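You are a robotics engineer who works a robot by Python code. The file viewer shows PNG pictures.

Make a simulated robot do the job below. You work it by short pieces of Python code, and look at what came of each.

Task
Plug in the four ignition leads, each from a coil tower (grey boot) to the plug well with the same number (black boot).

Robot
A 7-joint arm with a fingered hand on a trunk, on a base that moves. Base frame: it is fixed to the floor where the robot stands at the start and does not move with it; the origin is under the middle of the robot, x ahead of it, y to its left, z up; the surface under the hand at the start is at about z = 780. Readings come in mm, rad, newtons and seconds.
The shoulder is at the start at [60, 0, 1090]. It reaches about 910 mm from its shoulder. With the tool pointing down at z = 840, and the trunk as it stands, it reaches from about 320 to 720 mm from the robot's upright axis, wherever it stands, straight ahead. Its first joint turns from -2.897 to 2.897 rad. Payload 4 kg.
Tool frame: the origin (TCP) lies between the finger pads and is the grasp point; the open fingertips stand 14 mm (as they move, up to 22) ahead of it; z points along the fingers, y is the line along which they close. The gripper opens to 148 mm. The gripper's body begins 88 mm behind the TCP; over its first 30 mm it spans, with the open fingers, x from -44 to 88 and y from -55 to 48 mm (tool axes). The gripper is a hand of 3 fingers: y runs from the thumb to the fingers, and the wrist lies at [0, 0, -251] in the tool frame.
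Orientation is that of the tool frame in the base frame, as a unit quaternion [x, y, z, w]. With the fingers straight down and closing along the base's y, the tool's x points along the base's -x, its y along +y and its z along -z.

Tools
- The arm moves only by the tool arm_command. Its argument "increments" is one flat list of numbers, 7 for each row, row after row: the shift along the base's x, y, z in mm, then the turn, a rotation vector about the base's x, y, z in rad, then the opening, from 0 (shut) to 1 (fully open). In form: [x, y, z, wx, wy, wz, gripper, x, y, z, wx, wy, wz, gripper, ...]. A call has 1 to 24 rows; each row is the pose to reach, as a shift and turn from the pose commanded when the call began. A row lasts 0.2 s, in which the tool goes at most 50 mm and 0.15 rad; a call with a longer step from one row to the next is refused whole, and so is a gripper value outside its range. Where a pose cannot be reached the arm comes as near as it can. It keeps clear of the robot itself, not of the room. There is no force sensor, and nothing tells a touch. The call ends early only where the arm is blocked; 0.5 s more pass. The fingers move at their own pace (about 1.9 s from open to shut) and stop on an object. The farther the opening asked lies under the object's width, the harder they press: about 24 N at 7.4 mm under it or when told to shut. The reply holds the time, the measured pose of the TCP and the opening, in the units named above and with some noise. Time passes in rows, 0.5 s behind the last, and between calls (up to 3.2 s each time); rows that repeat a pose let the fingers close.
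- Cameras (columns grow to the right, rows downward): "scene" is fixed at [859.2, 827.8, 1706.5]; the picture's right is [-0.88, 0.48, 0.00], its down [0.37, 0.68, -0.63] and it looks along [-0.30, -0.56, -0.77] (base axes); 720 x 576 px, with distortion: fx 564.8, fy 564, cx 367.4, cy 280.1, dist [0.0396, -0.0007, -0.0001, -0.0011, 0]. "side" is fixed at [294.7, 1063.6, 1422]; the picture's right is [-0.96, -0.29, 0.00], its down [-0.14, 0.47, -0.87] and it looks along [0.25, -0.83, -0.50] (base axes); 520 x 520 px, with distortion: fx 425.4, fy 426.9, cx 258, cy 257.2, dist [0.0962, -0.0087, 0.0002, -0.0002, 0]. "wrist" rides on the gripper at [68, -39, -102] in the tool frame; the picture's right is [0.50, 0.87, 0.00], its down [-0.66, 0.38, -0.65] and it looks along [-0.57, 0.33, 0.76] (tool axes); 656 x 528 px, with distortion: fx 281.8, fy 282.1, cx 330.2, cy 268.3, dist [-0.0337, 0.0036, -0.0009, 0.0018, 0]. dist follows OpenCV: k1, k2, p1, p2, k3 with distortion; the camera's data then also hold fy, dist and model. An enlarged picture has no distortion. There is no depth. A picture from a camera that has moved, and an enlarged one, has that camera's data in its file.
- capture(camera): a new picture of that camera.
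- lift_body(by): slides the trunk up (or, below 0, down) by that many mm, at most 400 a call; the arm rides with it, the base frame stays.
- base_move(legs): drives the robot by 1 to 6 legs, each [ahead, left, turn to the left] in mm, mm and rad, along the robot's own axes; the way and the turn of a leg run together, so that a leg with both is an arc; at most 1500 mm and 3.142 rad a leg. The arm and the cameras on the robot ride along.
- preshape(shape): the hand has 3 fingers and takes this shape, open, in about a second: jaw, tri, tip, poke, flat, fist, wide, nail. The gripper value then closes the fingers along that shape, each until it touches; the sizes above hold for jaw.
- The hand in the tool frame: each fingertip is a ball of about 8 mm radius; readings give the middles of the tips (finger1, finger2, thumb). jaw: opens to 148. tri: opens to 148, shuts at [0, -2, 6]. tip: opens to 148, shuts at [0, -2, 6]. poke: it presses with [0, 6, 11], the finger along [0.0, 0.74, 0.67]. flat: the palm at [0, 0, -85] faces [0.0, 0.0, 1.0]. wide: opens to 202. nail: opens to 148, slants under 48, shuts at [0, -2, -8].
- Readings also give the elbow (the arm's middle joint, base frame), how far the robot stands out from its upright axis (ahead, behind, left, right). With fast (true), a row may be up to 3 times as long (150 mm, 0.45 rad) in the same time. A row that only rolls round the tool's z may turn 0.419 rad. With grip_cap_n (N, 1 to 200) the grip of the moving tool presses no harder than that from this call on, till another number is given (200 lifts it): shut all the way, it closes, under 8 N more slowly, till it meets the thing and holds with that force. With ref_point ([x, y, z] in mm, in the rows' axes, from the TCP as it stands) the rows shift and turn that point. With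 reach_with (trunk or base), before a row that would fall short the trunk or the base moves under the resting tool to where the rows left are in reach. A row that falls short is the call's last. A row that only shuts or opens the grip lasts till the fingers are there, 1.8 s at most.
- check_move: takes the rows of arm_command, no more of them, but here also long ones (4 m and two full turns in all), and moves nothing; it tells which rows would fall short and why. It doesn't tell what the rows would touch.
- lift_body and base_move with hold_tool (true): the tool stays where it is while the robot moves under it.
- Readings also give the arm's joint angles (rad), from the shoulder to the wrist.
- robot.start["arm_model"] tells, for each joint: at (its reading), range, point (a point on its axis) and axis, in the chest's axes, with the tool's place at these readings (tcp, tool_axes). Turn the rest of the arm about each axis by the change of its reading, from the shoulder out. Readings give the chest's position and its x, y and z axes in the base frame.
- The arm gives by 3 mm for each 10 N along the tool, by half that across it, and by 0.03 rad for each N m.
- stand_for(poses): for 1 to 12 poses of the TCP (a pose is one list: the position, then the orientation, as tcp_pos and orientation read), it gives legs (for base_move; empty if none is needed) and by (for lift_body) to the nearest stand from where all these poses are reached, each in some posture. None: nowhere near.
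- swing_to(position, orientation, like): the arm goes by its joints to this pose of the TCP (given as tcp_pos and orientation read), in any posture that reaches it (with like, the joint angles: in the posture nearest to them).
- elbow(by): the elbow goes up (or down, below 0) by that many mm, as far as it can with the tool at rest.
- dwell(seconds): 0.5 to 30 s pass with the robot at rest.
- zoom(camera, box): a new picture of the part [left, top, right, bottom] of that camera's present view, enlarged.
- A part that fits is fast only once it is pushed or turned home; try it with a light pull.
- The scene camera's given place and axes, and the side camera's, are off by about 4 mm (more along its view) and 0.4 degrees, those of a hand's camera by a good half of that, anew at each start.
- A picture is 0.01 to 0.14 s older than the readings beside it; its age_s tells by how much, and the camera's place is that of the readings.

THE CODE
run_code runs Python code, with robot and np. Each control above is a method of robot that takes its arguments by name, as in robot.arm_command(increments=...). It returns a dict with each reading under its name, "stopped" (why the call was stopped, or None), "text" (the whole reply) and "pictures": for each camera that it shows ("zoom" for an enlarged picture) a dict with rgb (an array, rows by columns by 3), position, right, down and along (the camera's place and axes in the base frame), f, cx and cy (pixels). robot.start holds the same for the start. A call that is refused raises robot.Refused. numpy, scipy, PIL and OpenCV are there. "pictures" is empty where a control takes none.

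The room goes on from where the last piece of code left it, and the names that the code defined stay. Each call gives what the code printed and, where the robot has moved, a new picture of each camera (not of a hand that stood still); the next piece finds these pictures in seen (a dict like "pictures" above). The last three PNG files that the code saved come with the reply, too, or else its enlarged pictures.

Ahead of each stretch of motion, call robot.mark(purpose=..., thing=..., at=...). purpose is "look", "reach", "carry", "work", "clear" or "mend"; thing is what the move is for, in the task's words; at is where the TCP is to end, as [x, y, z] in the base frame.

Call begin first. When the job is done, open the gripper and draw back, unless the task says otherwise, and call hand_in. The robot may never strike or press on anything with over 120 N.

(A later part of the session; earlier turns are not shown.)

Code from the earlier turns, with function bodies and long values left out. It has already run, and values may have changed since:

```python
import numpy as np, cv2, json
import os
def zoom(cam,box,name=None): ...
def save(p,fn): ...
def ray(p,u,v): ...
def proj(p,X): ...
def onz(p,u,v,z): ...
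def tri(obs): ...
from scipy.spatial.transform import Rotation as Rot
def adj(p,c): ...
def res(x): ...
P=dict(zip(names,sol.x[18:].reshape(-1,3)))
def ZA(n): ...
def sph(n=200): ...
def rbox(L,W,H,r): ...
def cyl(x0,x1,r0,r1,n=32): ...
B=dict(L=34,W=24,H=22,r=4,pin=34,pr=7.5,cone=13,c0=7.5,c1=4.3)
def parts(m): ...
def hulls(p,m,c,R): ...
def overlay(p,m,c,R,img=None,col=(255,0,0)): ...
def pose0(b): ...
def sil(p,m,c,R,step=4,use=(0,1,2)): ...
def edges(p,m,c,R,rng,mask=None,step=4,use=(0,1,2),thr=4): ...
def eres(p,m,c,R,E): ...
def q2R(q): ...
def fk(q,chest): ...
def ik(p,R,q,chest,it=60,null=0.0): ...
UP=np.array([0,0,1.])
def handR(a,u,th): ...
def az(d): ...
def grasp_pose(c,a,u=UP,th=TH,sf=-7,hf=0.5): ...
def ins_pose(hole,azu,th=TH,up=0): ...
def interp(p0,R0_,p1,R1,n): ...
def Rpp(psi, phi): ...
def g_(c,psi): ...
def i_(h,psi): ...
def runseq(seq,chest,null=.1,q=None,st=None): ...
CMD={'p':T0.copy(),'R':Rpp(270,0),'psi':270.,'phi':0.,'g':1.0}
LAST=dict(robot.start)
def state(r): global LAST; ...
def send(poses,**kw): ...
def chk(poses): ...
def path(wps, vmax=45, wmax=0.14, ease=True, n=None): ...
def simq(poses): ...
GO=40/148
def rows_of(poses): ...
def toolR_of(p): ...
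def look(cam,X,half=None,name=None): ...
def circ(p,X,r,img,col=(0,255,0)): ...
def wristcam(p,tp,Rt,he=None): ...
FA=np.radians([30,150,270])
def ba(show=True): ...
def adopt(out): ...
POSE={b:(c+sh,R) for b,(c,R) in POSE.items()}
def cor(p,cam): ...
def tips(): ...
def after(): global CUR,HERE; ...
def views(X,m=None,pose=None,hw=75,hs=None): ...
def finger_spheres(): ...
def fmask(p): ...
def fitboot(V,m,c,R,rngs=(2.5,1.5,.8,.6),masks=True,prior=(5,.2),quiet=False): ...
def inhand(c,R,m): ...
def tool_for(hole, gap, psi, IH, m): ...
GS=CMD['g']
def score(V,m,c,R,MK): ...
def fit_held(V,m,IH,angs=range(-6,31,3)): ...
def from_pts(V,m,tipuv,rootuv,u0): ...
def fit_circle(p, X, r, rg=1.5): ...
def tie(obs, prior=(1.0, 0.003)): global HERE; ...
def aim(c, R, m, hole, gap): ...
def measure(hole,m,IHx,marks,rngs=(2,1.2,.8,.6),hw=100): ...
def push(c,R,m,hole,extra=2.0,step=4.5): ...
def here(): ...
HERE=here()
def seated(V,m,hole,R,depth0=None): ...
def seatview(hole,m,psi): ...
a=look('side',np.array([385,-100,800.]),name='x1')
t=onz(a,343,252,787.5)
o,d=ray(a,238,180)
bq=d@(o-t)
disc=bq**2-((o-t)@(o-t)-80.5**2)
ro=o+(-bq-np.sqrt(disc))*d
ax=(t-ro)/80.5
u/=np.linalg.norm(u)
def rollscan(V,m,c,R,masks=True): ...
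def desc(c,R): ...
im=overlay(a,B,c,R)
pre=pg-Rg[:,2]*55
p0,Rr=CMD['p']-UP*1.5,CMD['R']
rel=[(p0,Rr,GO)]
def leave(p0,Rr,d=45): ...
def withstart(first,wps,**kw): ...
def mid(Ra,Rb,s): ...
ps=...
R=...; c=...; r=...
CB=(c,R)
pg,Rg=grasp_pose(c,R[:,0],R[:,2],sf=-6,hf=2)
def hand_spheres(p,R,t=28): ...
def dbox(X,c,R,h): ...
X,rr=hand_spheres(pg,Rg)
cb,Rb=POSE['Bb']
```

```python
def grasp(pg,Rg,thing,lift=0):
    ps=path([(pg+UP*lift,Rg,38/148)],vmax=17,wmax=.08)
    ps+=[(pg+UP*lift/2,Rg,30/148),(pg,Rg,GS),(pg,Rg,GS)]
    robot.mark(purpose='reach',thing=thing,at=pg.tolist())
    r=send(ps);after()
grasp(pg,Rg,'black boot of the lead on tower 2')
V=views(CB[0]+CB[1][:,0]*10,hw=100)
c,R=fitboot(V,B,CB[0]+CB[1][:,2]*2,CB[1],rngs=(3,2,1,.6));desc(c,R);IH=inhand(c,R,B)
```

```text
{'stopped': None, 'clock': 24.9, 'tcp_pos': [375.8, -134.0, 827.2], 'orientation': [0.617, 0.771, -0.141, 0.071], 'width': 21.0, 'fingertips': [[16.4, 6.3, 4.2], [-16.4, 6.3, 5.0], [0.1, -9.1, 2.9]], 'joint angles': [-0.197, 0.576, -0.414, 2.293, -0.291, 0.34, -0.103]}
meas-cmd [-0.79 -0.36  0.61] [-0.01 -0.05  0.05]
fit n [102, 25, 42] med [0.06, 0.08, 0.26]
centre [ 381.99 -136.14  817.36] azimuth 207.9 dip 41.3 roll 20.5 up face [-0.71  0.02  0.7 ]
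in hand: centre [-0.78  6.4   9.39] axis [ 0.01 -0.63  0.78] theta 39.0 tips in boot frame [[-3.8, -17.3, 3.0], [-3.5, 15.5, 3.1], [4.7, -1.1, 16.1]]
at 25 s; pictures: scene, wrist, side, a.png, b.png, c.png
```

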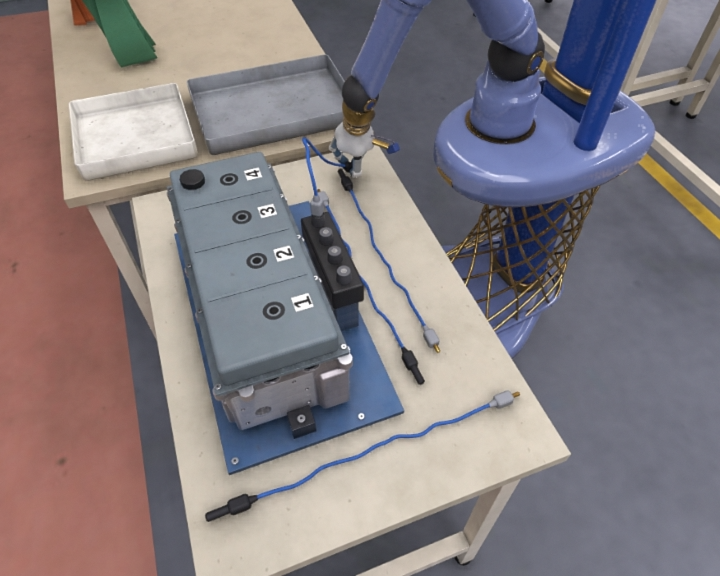

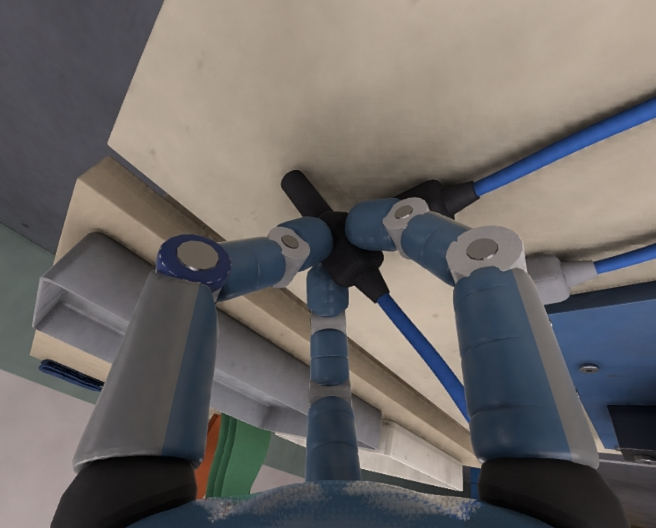

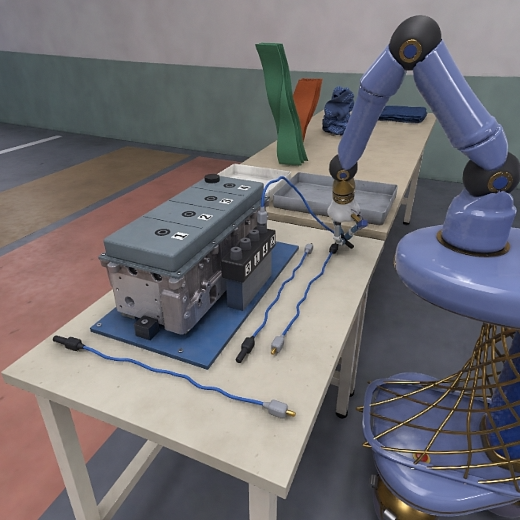

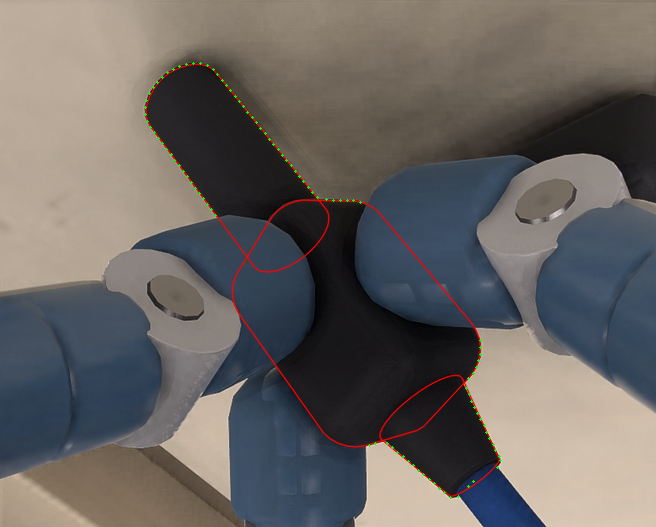

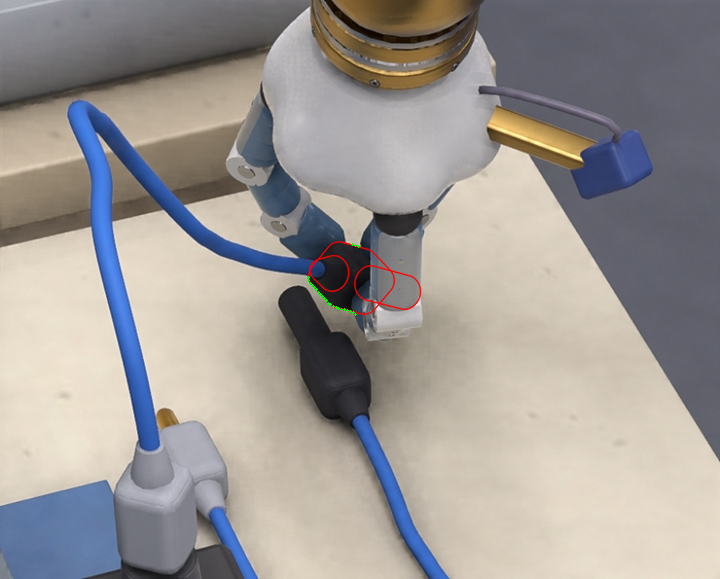

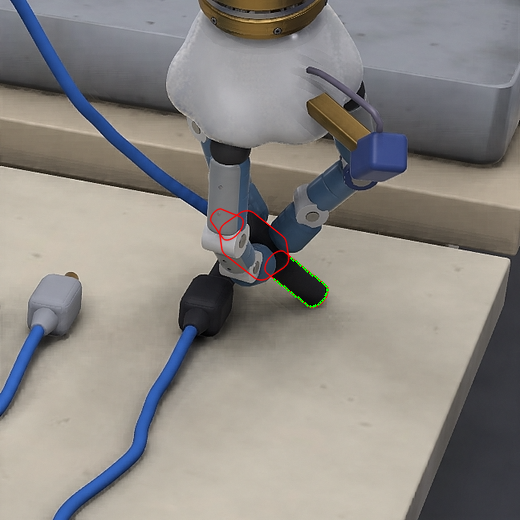

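```python
def bootwp(cen,psi,dip,IH):
    d=np.radians(dip);a=az(psi)*np.cos(d)-UP*np.sin(d);u=az(psi)*np.sin(d)+UP*np.cos(d)
    R=np.c_[a,np.cross(u,a),u]@IH[1].T;return (np.array(cen,float)-R@IH[0],R,CMD['g'])
def simq(poses,v=False):
    q=np.array(LAST['joint angles']);ch=np.array(LAST['chest position']);mn=9;me=0;md=0
    for p,R,g in poses:
        q1,e,pts=ik(p,R,q,ch,it=8);md=max(md,abs(q1-q).max());q=q1;mn=min(mn,abs(q[5]));me=max(me,e)
        if v: print(p.round(),q,round(e,1))
    print(len(poses),'rows; end q',q,'min |q6| %.2f err %.1f maxstep %.2f'%(mn,me,md))
pT,RT=tool_for(P['W2'],14,250,IH,B)
wp=[bootwp([405,-135,900],212,48,IH),bootwp([520,-110,1060],240,70,IH),bootwp([670,30,1110],255,88,IH),(pT,RT,GS)]
ps=path(wp,vmax=36,wmax=.12);simq(ps,True);r=chk(ps)
```

```text
[ 377. -135.  837.] [-0.12  0.53 -0.36  2.29 -0.29  0.37 -0.19] 0.0
[ 382. -136.  859.] [ 0.05  0.44 -0.23  2.27 -0.25  0.45 -0.39] 0.0
[ 389. -137.  881.] [ 0.2   0.39 -0.12  2.22 -0.17  0.55 -0.6 ] 0.0
[ 398. -137.  906.] [ 0.31  0.34 -0.03  2.16 -0.09  0.65 -0.81] 0.0
[ 410. -137.  934.] [ 0.4   0.3   0.03  2.1  -0.01  0.75 -0.99] 0.0
[ 428. -135.  966.] [ 0.46  0.27  0.07  2.03  0.06  0.84 -1.15] 0.0
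[ 446. -132.  995.] [ 0.49  0.26  0.11  1.95  0.12  0.92 -1.27] 0.0
[ 467. -128. 1023.] [ 0.52  0.26  0.13  1.86  0.18  0.99 -1.37] 0.0
[ 491. -123. 1049.] [ 0.55  0.28  0.16  1.76  0.24  1.06 -1.47] 0.0
[ 517. -117. 1068.] [ 0.57  0.32  0.19  1.66  0.3   1.12 -1.57] 0.0
[ 546. -103. 1081.] [ 0.58  0.39  0.22  1.54  0.36  1.18 -1.63] 0.0
[ 574.  -84. 1092.] [ 0.56  0.46  0.25  1.42  0.39  1.23 -1.64] 0.0
[ 599.  -62. 1100.] [ 0.52  0.53  0.27  1.31  0.4   1.28 -1.62] 0.0
[ 624.  -38. 1107.] [ 0.48  0.61  0.3   1.19  0.41  1.32 -1.59] 0.0
[ 646.  -11. 1112.] [ 0.43  0.68  0.31  1.07  0.42  1.35 -1.55] 0.0
[ 665.   18. 1114.] [ 0.38  0.74  0.33  0.97  0.43  1.37 -1.51] 0.0
[ 680.   49. 1112.] [ 0.32  0.78  0.33  0.92  0.43  1.35 -1.46] 0.0
[ 694.   82. 1107.] [ 0.26  0.81  0.33  0.88  0.43  1.31 -1.4 ] 0.0
[ 705.  114. 1100.] [ 0.19  0.83  0.32  0.87  0.42  1.26 -1.34] 0.0
[ 713.  147. 1091.] [ 0.13  0.85  0.31  0.86  0.41  1.2  -1.29] 0.0
[ 719.  180. 1079.] [ 0.07  0.87  0.31  0.87  0.4   1.14 -1.24] 0.0
[ 720.  195. 1073.] [ 0.05  0.87  0.3   0.87  0.4   1.11 -1.22] 0.0
22 rows; end q [ 0.05  0.87  0.3   0.87  0.4   1.11 -1.22] min |q6| 0.37 err 0.0 maxstep 0.21
every row is in reach
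fingertips at the last pose, as now bent (base frame): [[708.0, 208.0, 1074.0], [737.0, 197.0, 1074.0], [718.0, 190.0, 1066.0]]
at 25 s; pictures: scene, wrist, side
```

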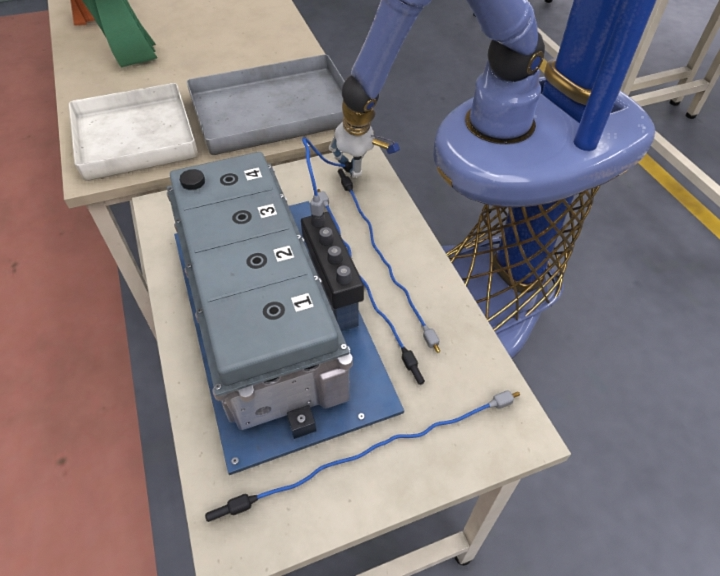

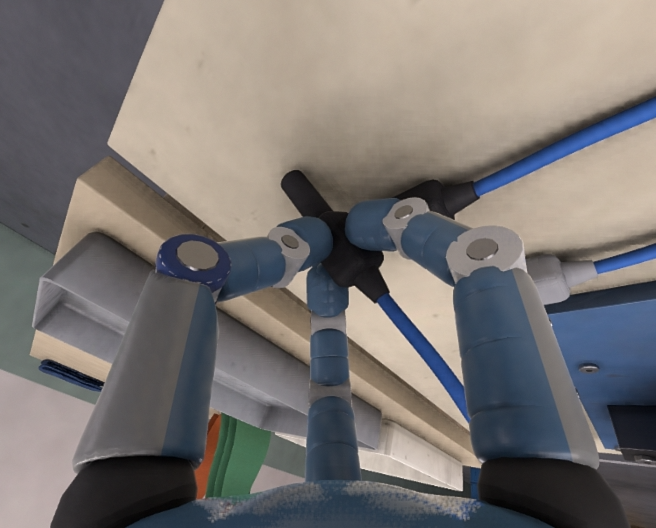

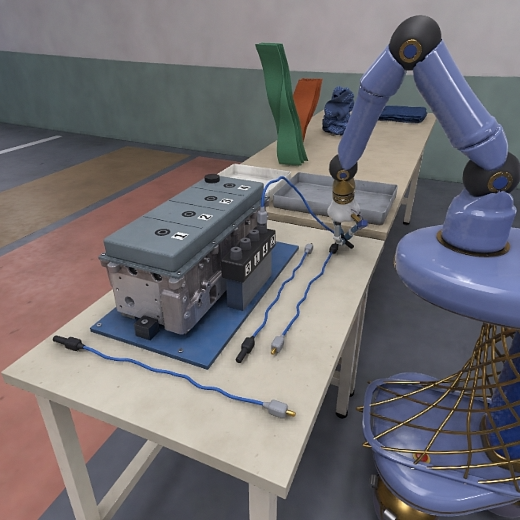

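```python
robot.mark(purpose='carry',thing='black boot to plug well 2',at=pT.tolist())
r=send(ps);after()
IHg=(IH[0]+np.array([0,1,1.5]),IH[1])
V,c,R,IH2=measure(P['W2'],B,IHg,[('W2',17.3)],rngs=(4,2.5,1.2,.8,.6))
```

```text
{'stopped': None, 'clock': 29.8, 'tcp_pos': [721.8, 195.4, 1073.0], 'orientation': [0.17, 0.927, 0.329, 0.065], 'width': 19.2, 'fingertips': [[16.0, 6.9, 4.5], [-16.9, 7.0, 3.7], [0.2, -7.1, 2.0]], 'joint angles': [0.042, 0.883, 0.297, 0.85, 0.407, 1.121, -1.218]}
meas-cmd [ 1.81 -0.01 -0.43] [0.25 0.09 0.07]
tie [1.16 1.03 1.54] [ 0.04 -0.04 -0.  ] res [0.03 0.03]
fit n [95, 88, 114] med [0.05, 0.02, 0.1]
in hand: centre [-0.75  8.59  9.59] axis [ 0.01 -0.55  0.83] theta 33.6 tips in boot frame [[-3.1, -16.9, 3.8], [-4.2, 16.0, 5.0], [2.4, -1.4, 17.2]]
tip-hole [ 4.5   7.41 16.82] axis [0.036, 0.09, -0.995] true-cmd [2.06 1.03 1.33]
at 30 s; pictures: scene, wrist, side, a.png, b.png, c.png
```

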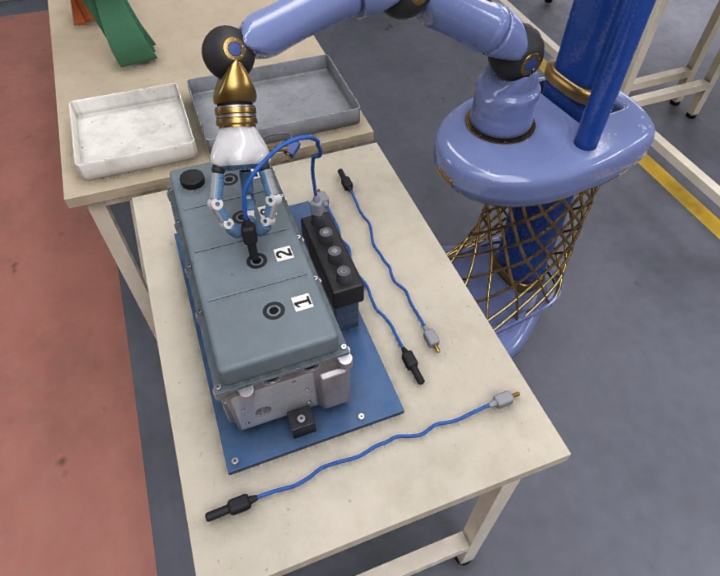

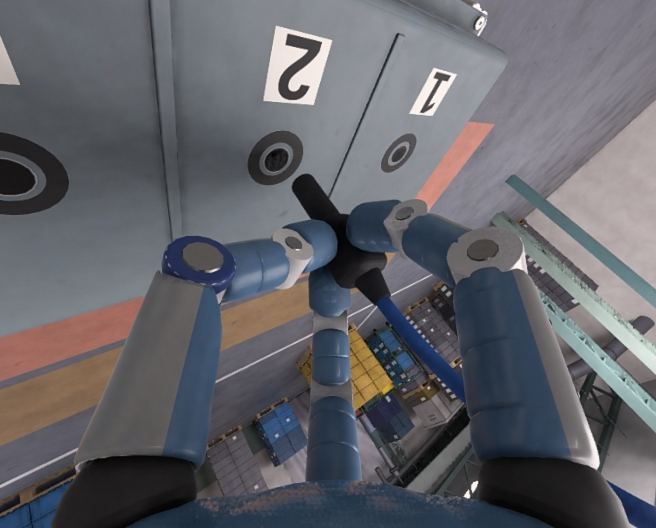

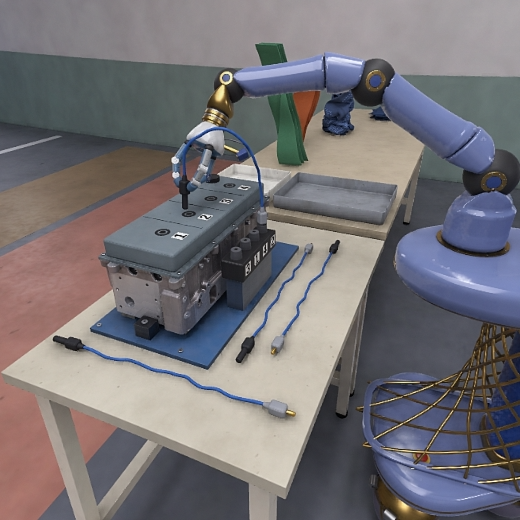

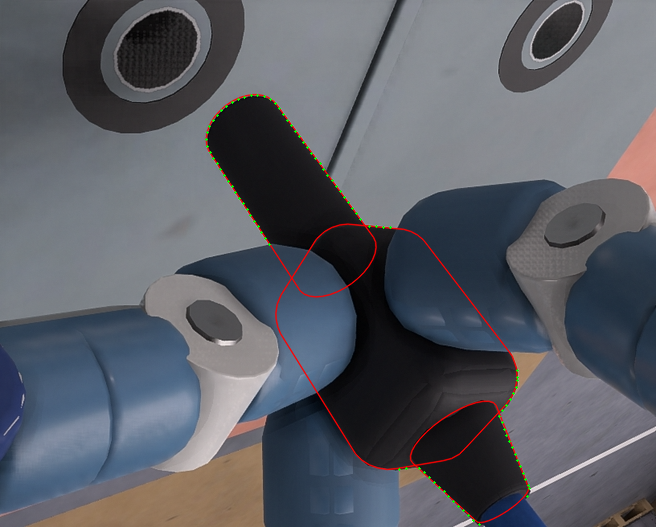

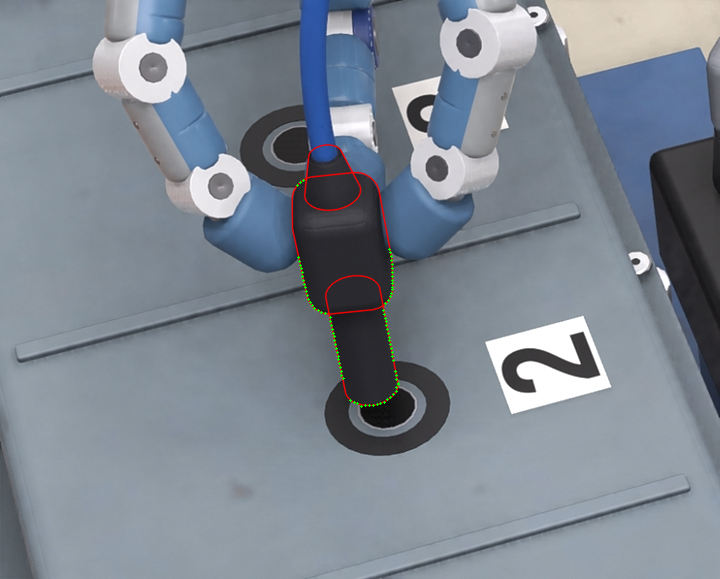

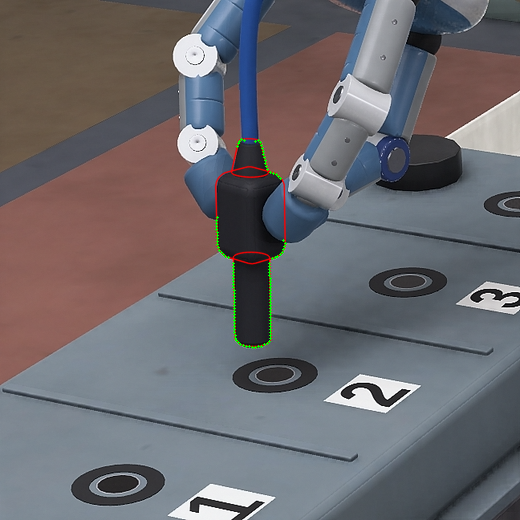

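```python
p1,R1=aim(c,R,B,P['W2'],2.5);ps=path([(p1,R1,GS)],n=3);simq(ps)
robot.mark(purpose='carry',thing='black boot to plug well 2',at=p1.tolist())
r=send(ps);after()
V,c,R,IH2=measure(P['W2'],B,IH2,[('W2',17.3)])
```

```text
3 rows; end q [-0.01  0.9   0.24  0.81  0.34  1.17 -1.16] min |q6| 1.12 err 0.0 maxstep 0.03
{'stopped': None, 'clock': 31.0, 'tcp_pos': [718.0, 194.7, 1061.9], 'orientation': [0.171, 0.942, 0.284, 0.058], 'width': 18.7, 'fingertips': [[15.6, 6.8, 4.2], [-16.9, 7.0, 3.7], [0.2, -7.1, 2.0]], 'joint angles': [-0.009, 0.899, 0.246, 0.806, 0.34, 1.169, -1.168]}
meas-cmd [0.58 1.8  1.31] [ 0.24 -0.17  0.18]
tie [ 0.73 -0.34  0.42] [-0.01 -0.02 -0.01] res [-0.01  0.02]
fit n [93, 88, 107] med [0.05, 0.06, 0.1]
in hand: centre [-0.61  8.7   9.24] axis [ 0.01 -0.53  0.85] theta 32.0 tips in boot frame [[-3.1, -16.3, 3.9], [-3.9, 16.1, 4.8], [2.2, -1.2, 17.2]]
tip-hole [-0.59  0.72  2.62] axis [0.012, 0.024, -1.0] true-cmd [1.02 0.56 1.08]
at 31 s; pictures: scene, wrist, side, a.png, b.png, c.png
```

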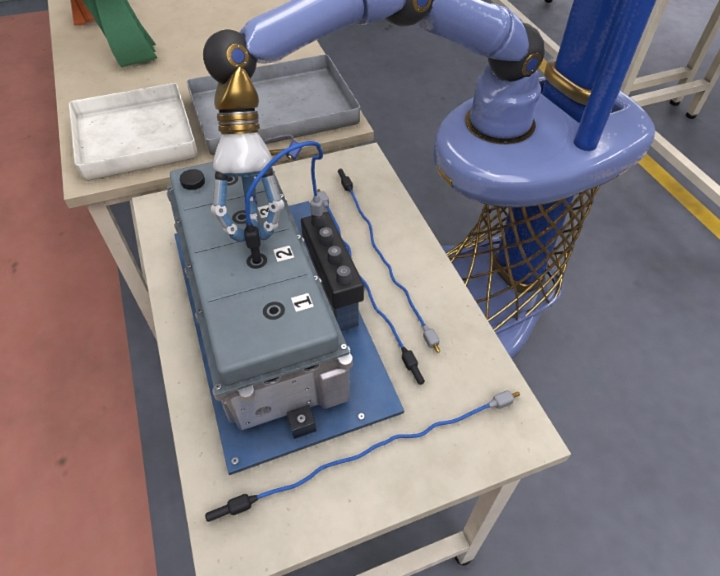

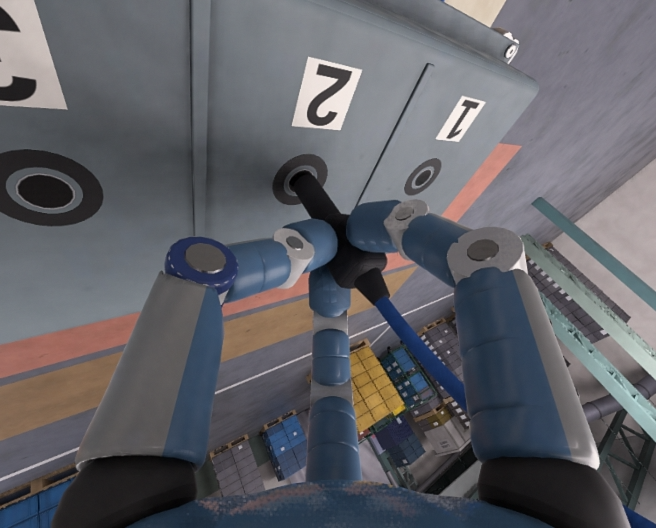

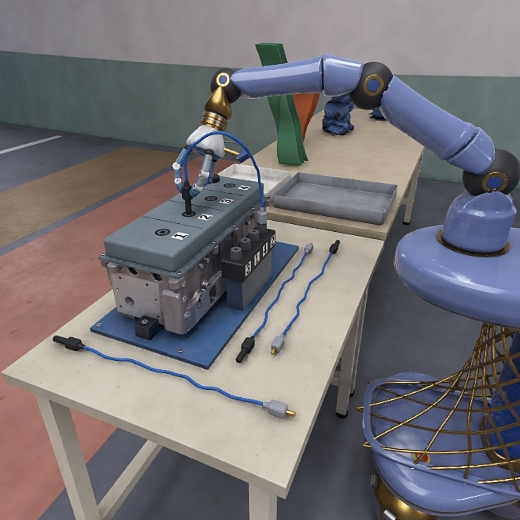

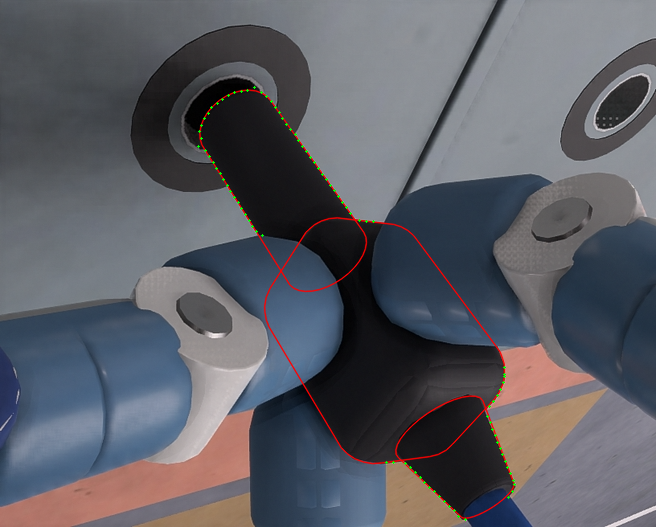

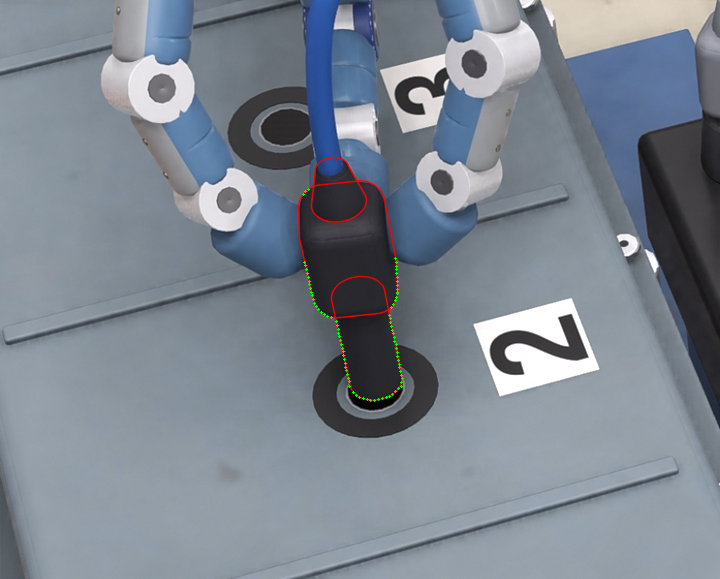

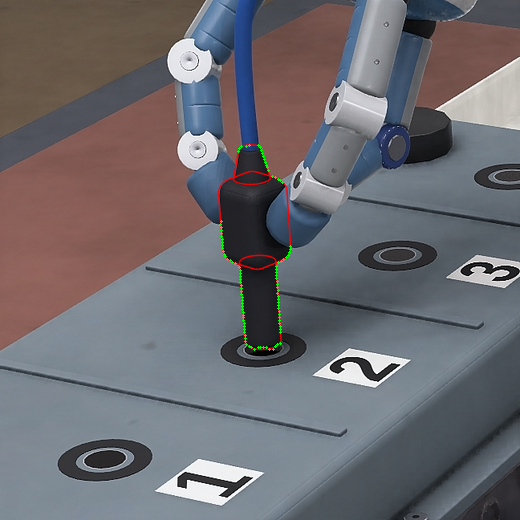

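```python
ps=push(c,R,B,P['W2'],extra=6,step=6)
robot.mark(purpose='work',thing='press black boot into plug well 2',at=ps[-1][0].tolist())
r=send(ps);after()
def fitseat(hole,m,psi,marks=(),gs=np.arange(-2,16,1.)):
    V=views(hole+UP*22,hw=100);obs=[]
    for k,r_ in marks:
        w=look('wrist',P[k],half=70);obs.append((w,P[k],fit_circle(w,P[k],r_,2.5)))
    if obs: tie(obs,prior=(1.3,.003));V[0]=cor(V[0],'wrist')
    mm=dict(m);mm['pin']=1.3;mm['pr']=2
    Ru=np.c_[-UP,np.cross(az(psi),-UP),az(psi)];MK=[fmask(p) for p in V]
    sc=[score(V,mm,hole+UP*(g+17),Ru,MK) for g in gs];g=gs[int(np.argmax(sc))];print(np.round(sc))
    c,R=fitboot(V,mm,hole+UP*(g+17),Ru,rngs=(1.5,1,.6));print('face-hole',c+R[:,0]*17-hole,'axis',R[:,0].round(3).tolist(),'true-cmd',HERE[0]-CMD['p']);inhand(c,R,m)
    return V,c,R
V,c,R=fitseat(P['W2'],B,250)
```

```text
{'stopped': None, 'clock': 33.3, 'tcp_pos': [718.6, 193.3, 1025.3], 'orientation': [0.175, 0.944, 0.274, 0.058], 'width': 19.7, 'fingertips': [[14.5, 7.5, 3.6], [-15.5, 9.3, 3.8], [0.7, -6.0, 2.3]], 'joint angles': [-0.01, 0.918, 0.243, 0.876, 0.332, 1.087, -1.187]}
meas-cmd [-0.06 -0.17  7.49] [ 0.48 -0.52 -0.27]
[45. 53. 63. 61. 57. 62. 50. 52. 32. 28. 24. 19. 20. 18. 16. 16. 18. 20.]
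fit n [42, 46, 50] med [0.28, 0.15, 0.31]
face-hole [-0.13  0.28  0.87] axis [0.028, 0.017, -0.999] true-cmd [-0.06 -0.17  7.49]
in hand: centre [-0.72  9.58  9.4 ] axis [-0.01 -0.52  0.86] theta 31.0 tips in boot frame [[-4.0, -15.3, 4.4], [-4.6, 14.7, 3.4], [1.9, -1.8, 17.0]]
at 33 s; pictures: scene, wrist, side, a.png, b.png, c.png
```

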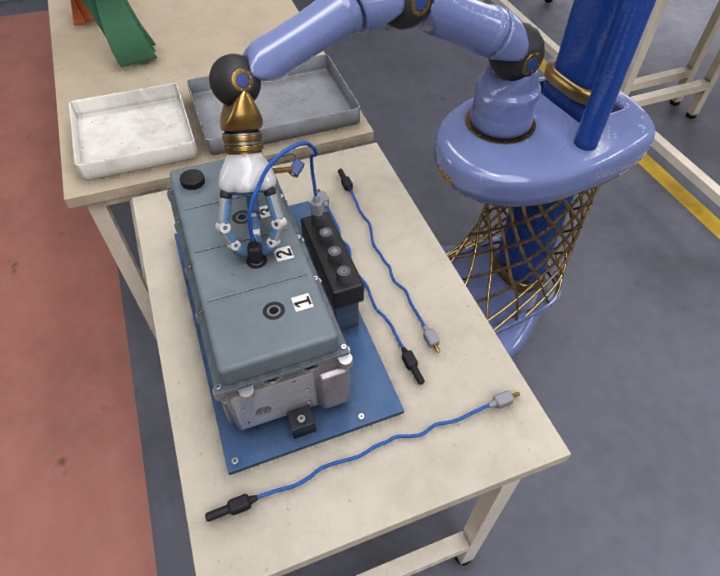

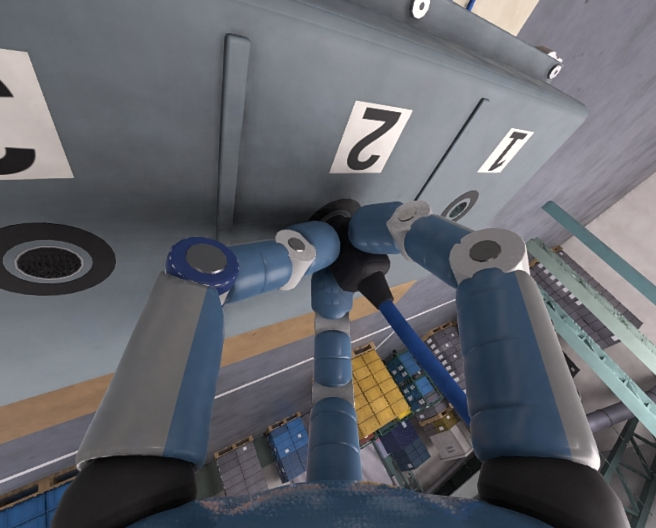

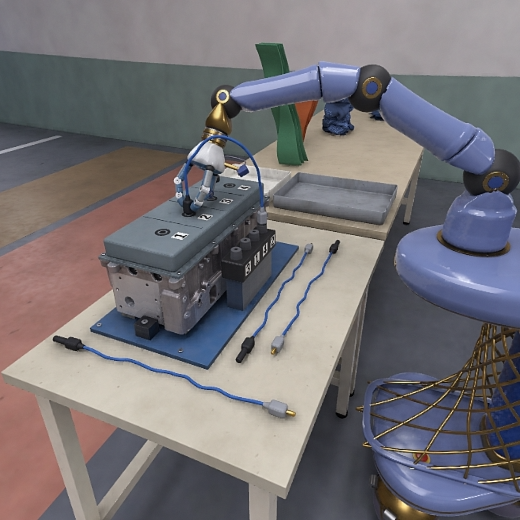

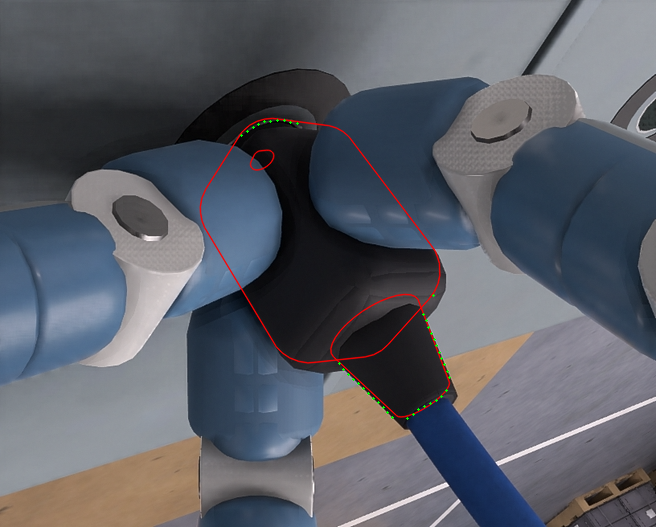

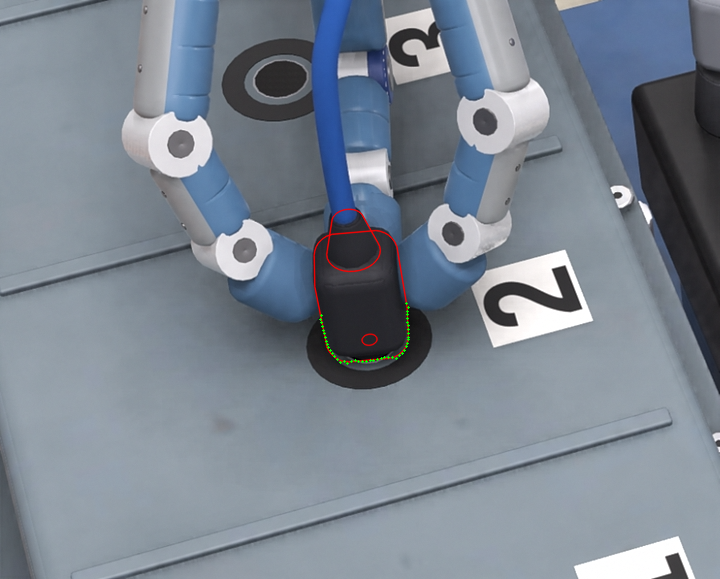

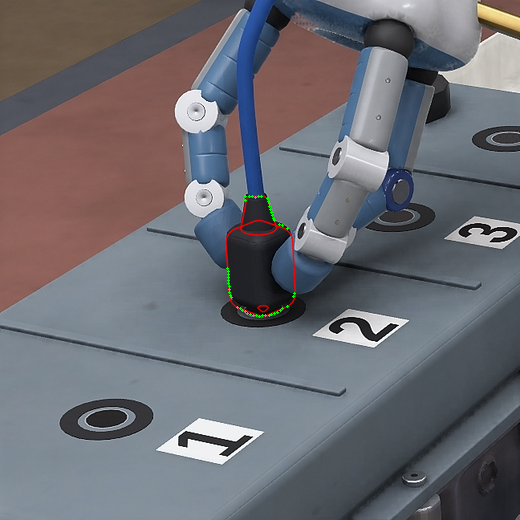

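```python
def fitfixed(hole,m,c,R,rngs=(1.5,1,.6)):
    V=views(hole+UP*22,hw=100);mm=dict(m);mm['pin']=1.3;mm['pr']=2
    c,R=fitboot(V[1:],mm,c,R,rngs=rngs);print('face-hole',c+R[:,0]*17-hole,'axis',R[:,0].round(3).tolist());save(V[0],'c.png');return c,R
c,R=fitfixed(P['W2'],B,c,R)
p1,R1=CMD['p'].copy(),CMD['R']
robot.mark(purpose='work',thing='press black boot into plug well 2',at=(p1-UP*3).tolist())
r=send([(p1-UP*1.5,R1,GS),(p1-UP*3,R1,GS)]);after()
c,R=fitfixed(P['W2'],B,c,R)
```

```text
fit n [45, 47] med [0.1, 0.12]
face-hole [-0.25 -0.2  -0.01] axis [0.024, 0.022, -0.999]
{'stopped': None, 'clock': 34.2, 'tcp_pos': [718.9, 193.0, 1022.3], 'orientation': [0.175, 0.944, 0.274, 0.058], 'width': 20.2, 'fingertips': [[15.0, 7.8, 3.4], [-15.5, 9.3, 3.8], [0.7, -6.0, 2.3]], 'joint angles': [-0.01, 0.92, 0.244, 0.88, 0.332, 1.082, -1.19]}
meas-cmd [ 0.24 -0.47  7.49] [ 0.48 -0.52 -0.27]
fit n [46, 52] med [0.07, 0.07]
face-hole [-0.44 -0.14 -0.01] axis [0.013, -0.008, -1.0]
at 34 s; pictures: scene, wrist, side, a.png, b.png, c.png
```

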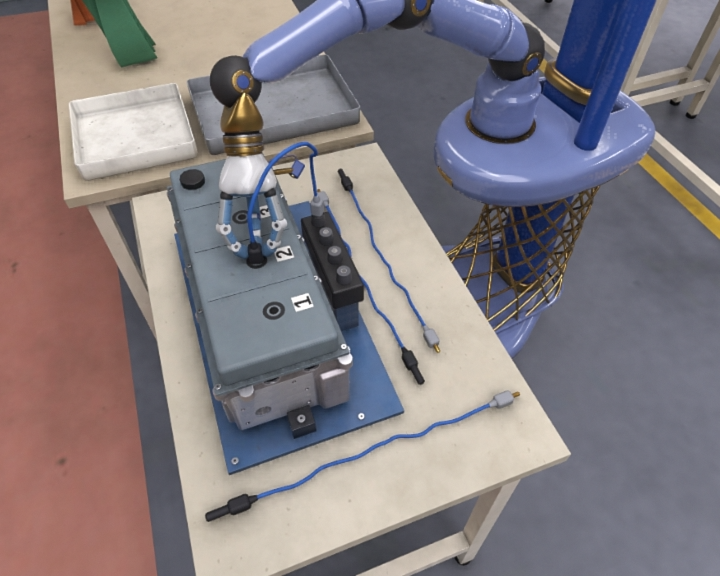

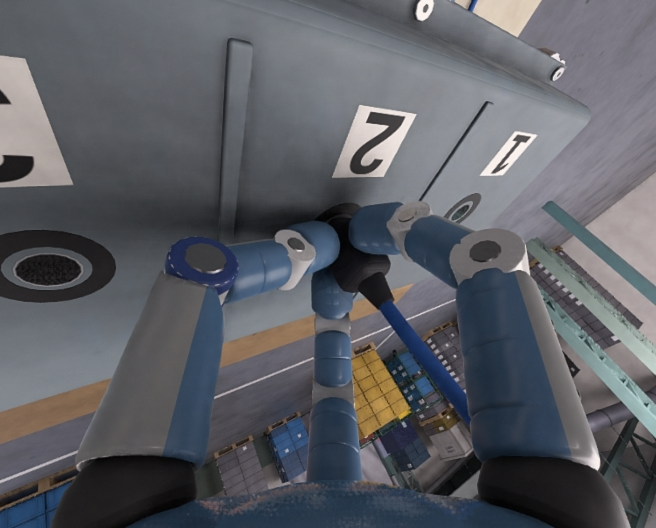

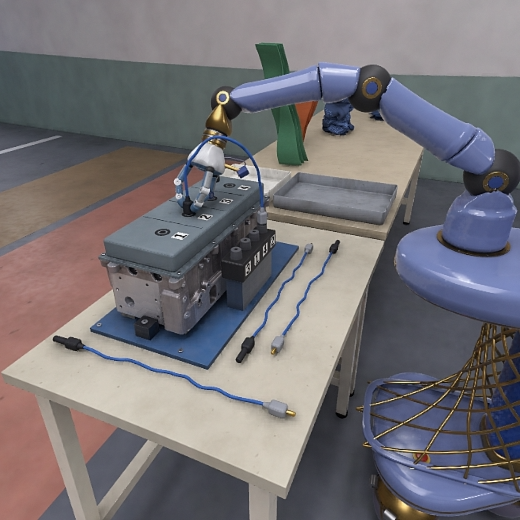

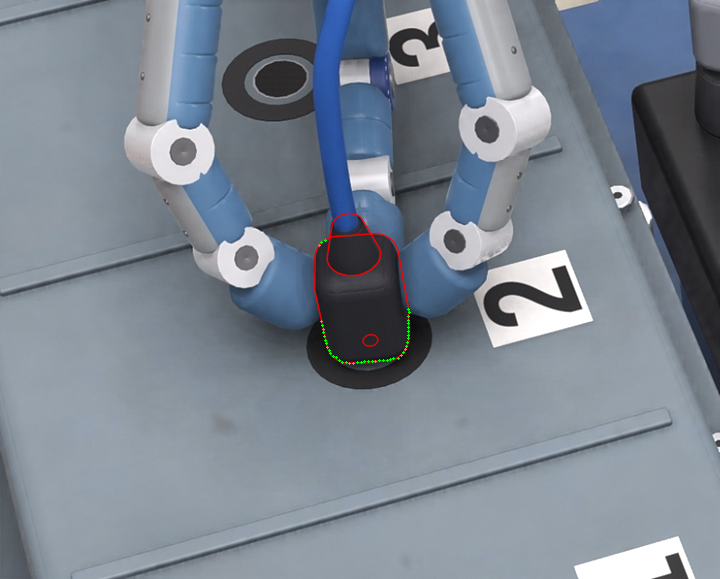

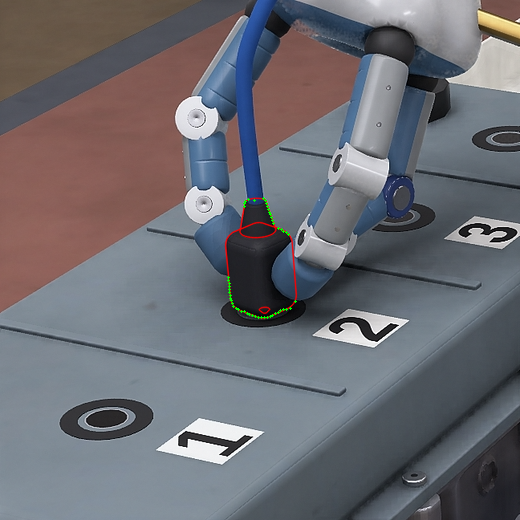

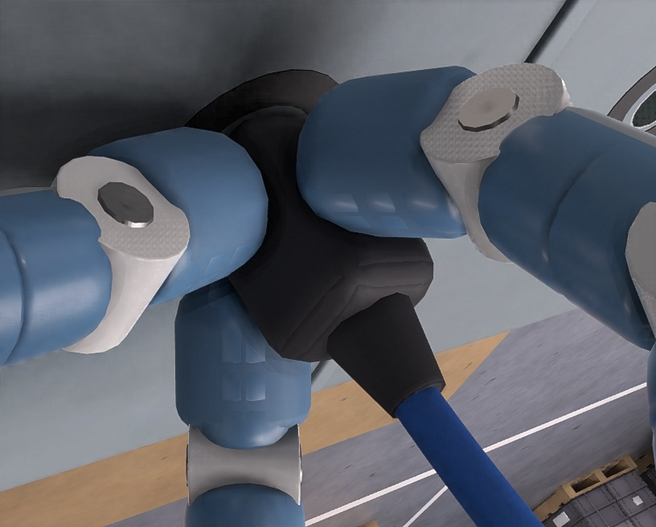

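```python
def seatcheck(hole,m,psi,marks=(),g=0):
    V=views(hole+UP*22,hw=100);obs=[]
    for k,r_ in marks:
        w=look('wrist',P[k],half=80);obs.append((w,P[k],fit_circle(w,P[k],r_,2.5)))
    if obs: tie(obs,prior=(1.3,.003));V[0]=cor(V[0],'wrist')
    mm=dict(m);mm['pin']=1.3;mm['pr']=2;Ru=np.c_[-UP,np.cross(az(psi),-UP),az(psi)];out=[]
    for p in V:
        q=proj(p,hole+UP*24);k=p['f']/((hole-p['position'])@p['along']);s=420/(36*k*2)
        Mx=np.array([[s,0,210-s*q[0]],[0,s,230-s*q[1]]]);pp=dict(p);pp.update(f=p['f']*s,cx=p['cx']*s+Mx[0,2],cy=p['cy']*s+Mx[1,2],rgb=cv2.warpAffine(np.ascontiguousarray(p['rgb']),Mx,(420,460),flags=cv2.INTER_CUBIC))
        pp['rgb']=(255*(pp['rgb']/255.)**.6).astype(np.uint8)
        out.append(np.vstack([pp['rgb'],overlay(pp,mm,hole+UP*(17+g),Ru)]))
    save(np.hstack(out),'a.png');os.remove('b.png');os.remove('c.png');return V
V=seatcheck(P['W2'],B,250,[('W3',17.3)])
```

```text
tie [ 0.17  0.63 -0.14] [ 0.01 -0.    0.  ] res [ 0.01 -0.  ]
at 34 s; pictures: a.png
```

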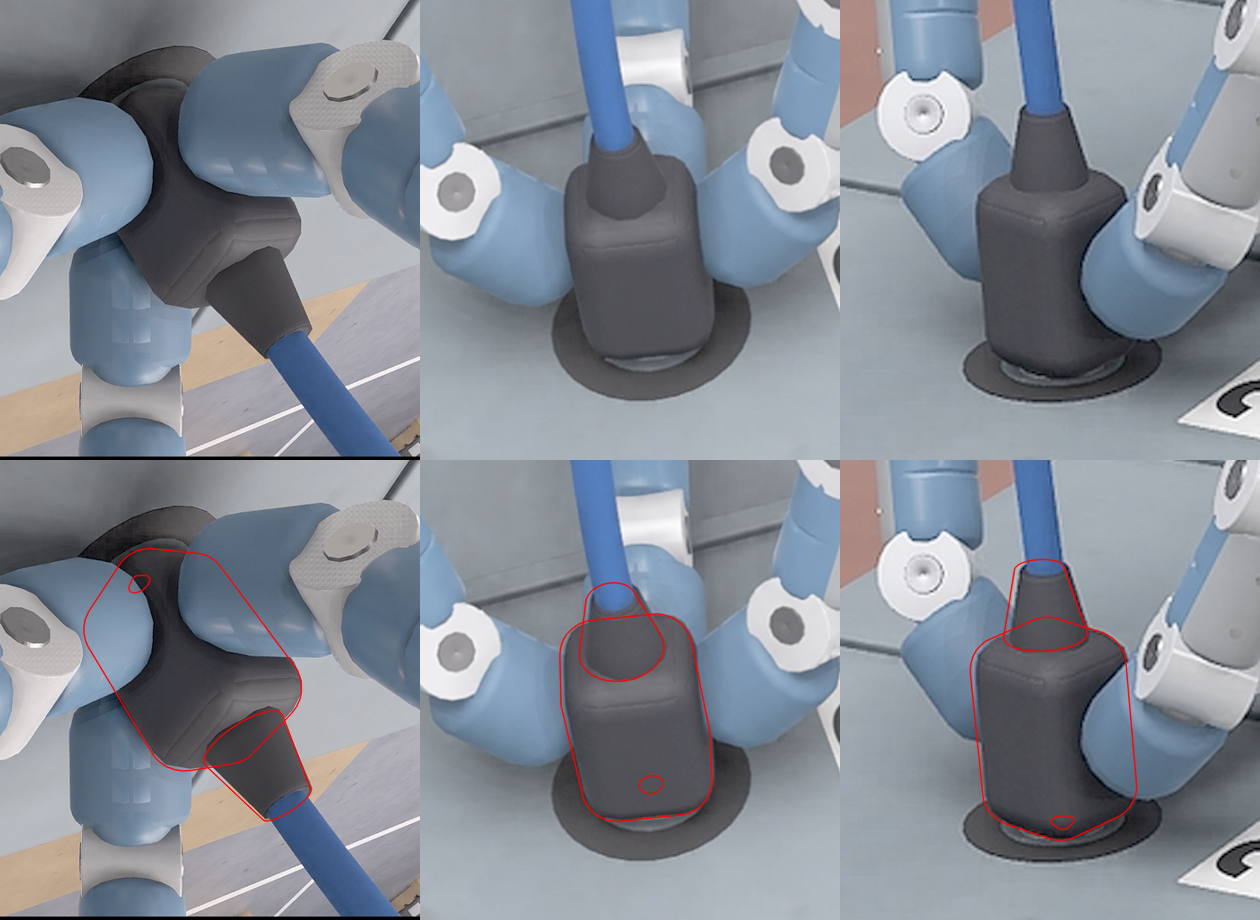

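```python
p1=CMD['p'].copy()
ps=[(p1+UP*k,R1,GS) for k in(6,11.5)]
robot.mark(purpose='work',thing='light pull on black boot in plug well 2',at=ps[-1][0].tolist())
r=send(ps);after()
V=seatcheck(P['W2'],B,250,[('W3',17.3)])
```

```text
{'stopped': None, 'clock': 35.1, 'tcp_pos': [718.9, 194.1, 1024.2], 'orientation': [0.175, 0.946, 0.268, 0.055], 'width': 19.8, 'fingertips': [[14.9, 7.1, 3.4], [-16.1, 7.6, 4.5], [0.4, -7.1, 2.1]], 'joint angles': [-0.017, 0.923, 0.237, 0.859, 0.323, 1.105, -1.176]}
meas-cmd [ 0.24  0.63 -2.11] [-0.17 -0.06 -0.18]
tie [-0.06  0.9  -0.51] [ 0.02 -0.   -0.  ] res [ 0.01 -0.01]
at 35 s; pictures: scene, wrist, side, a.png
```

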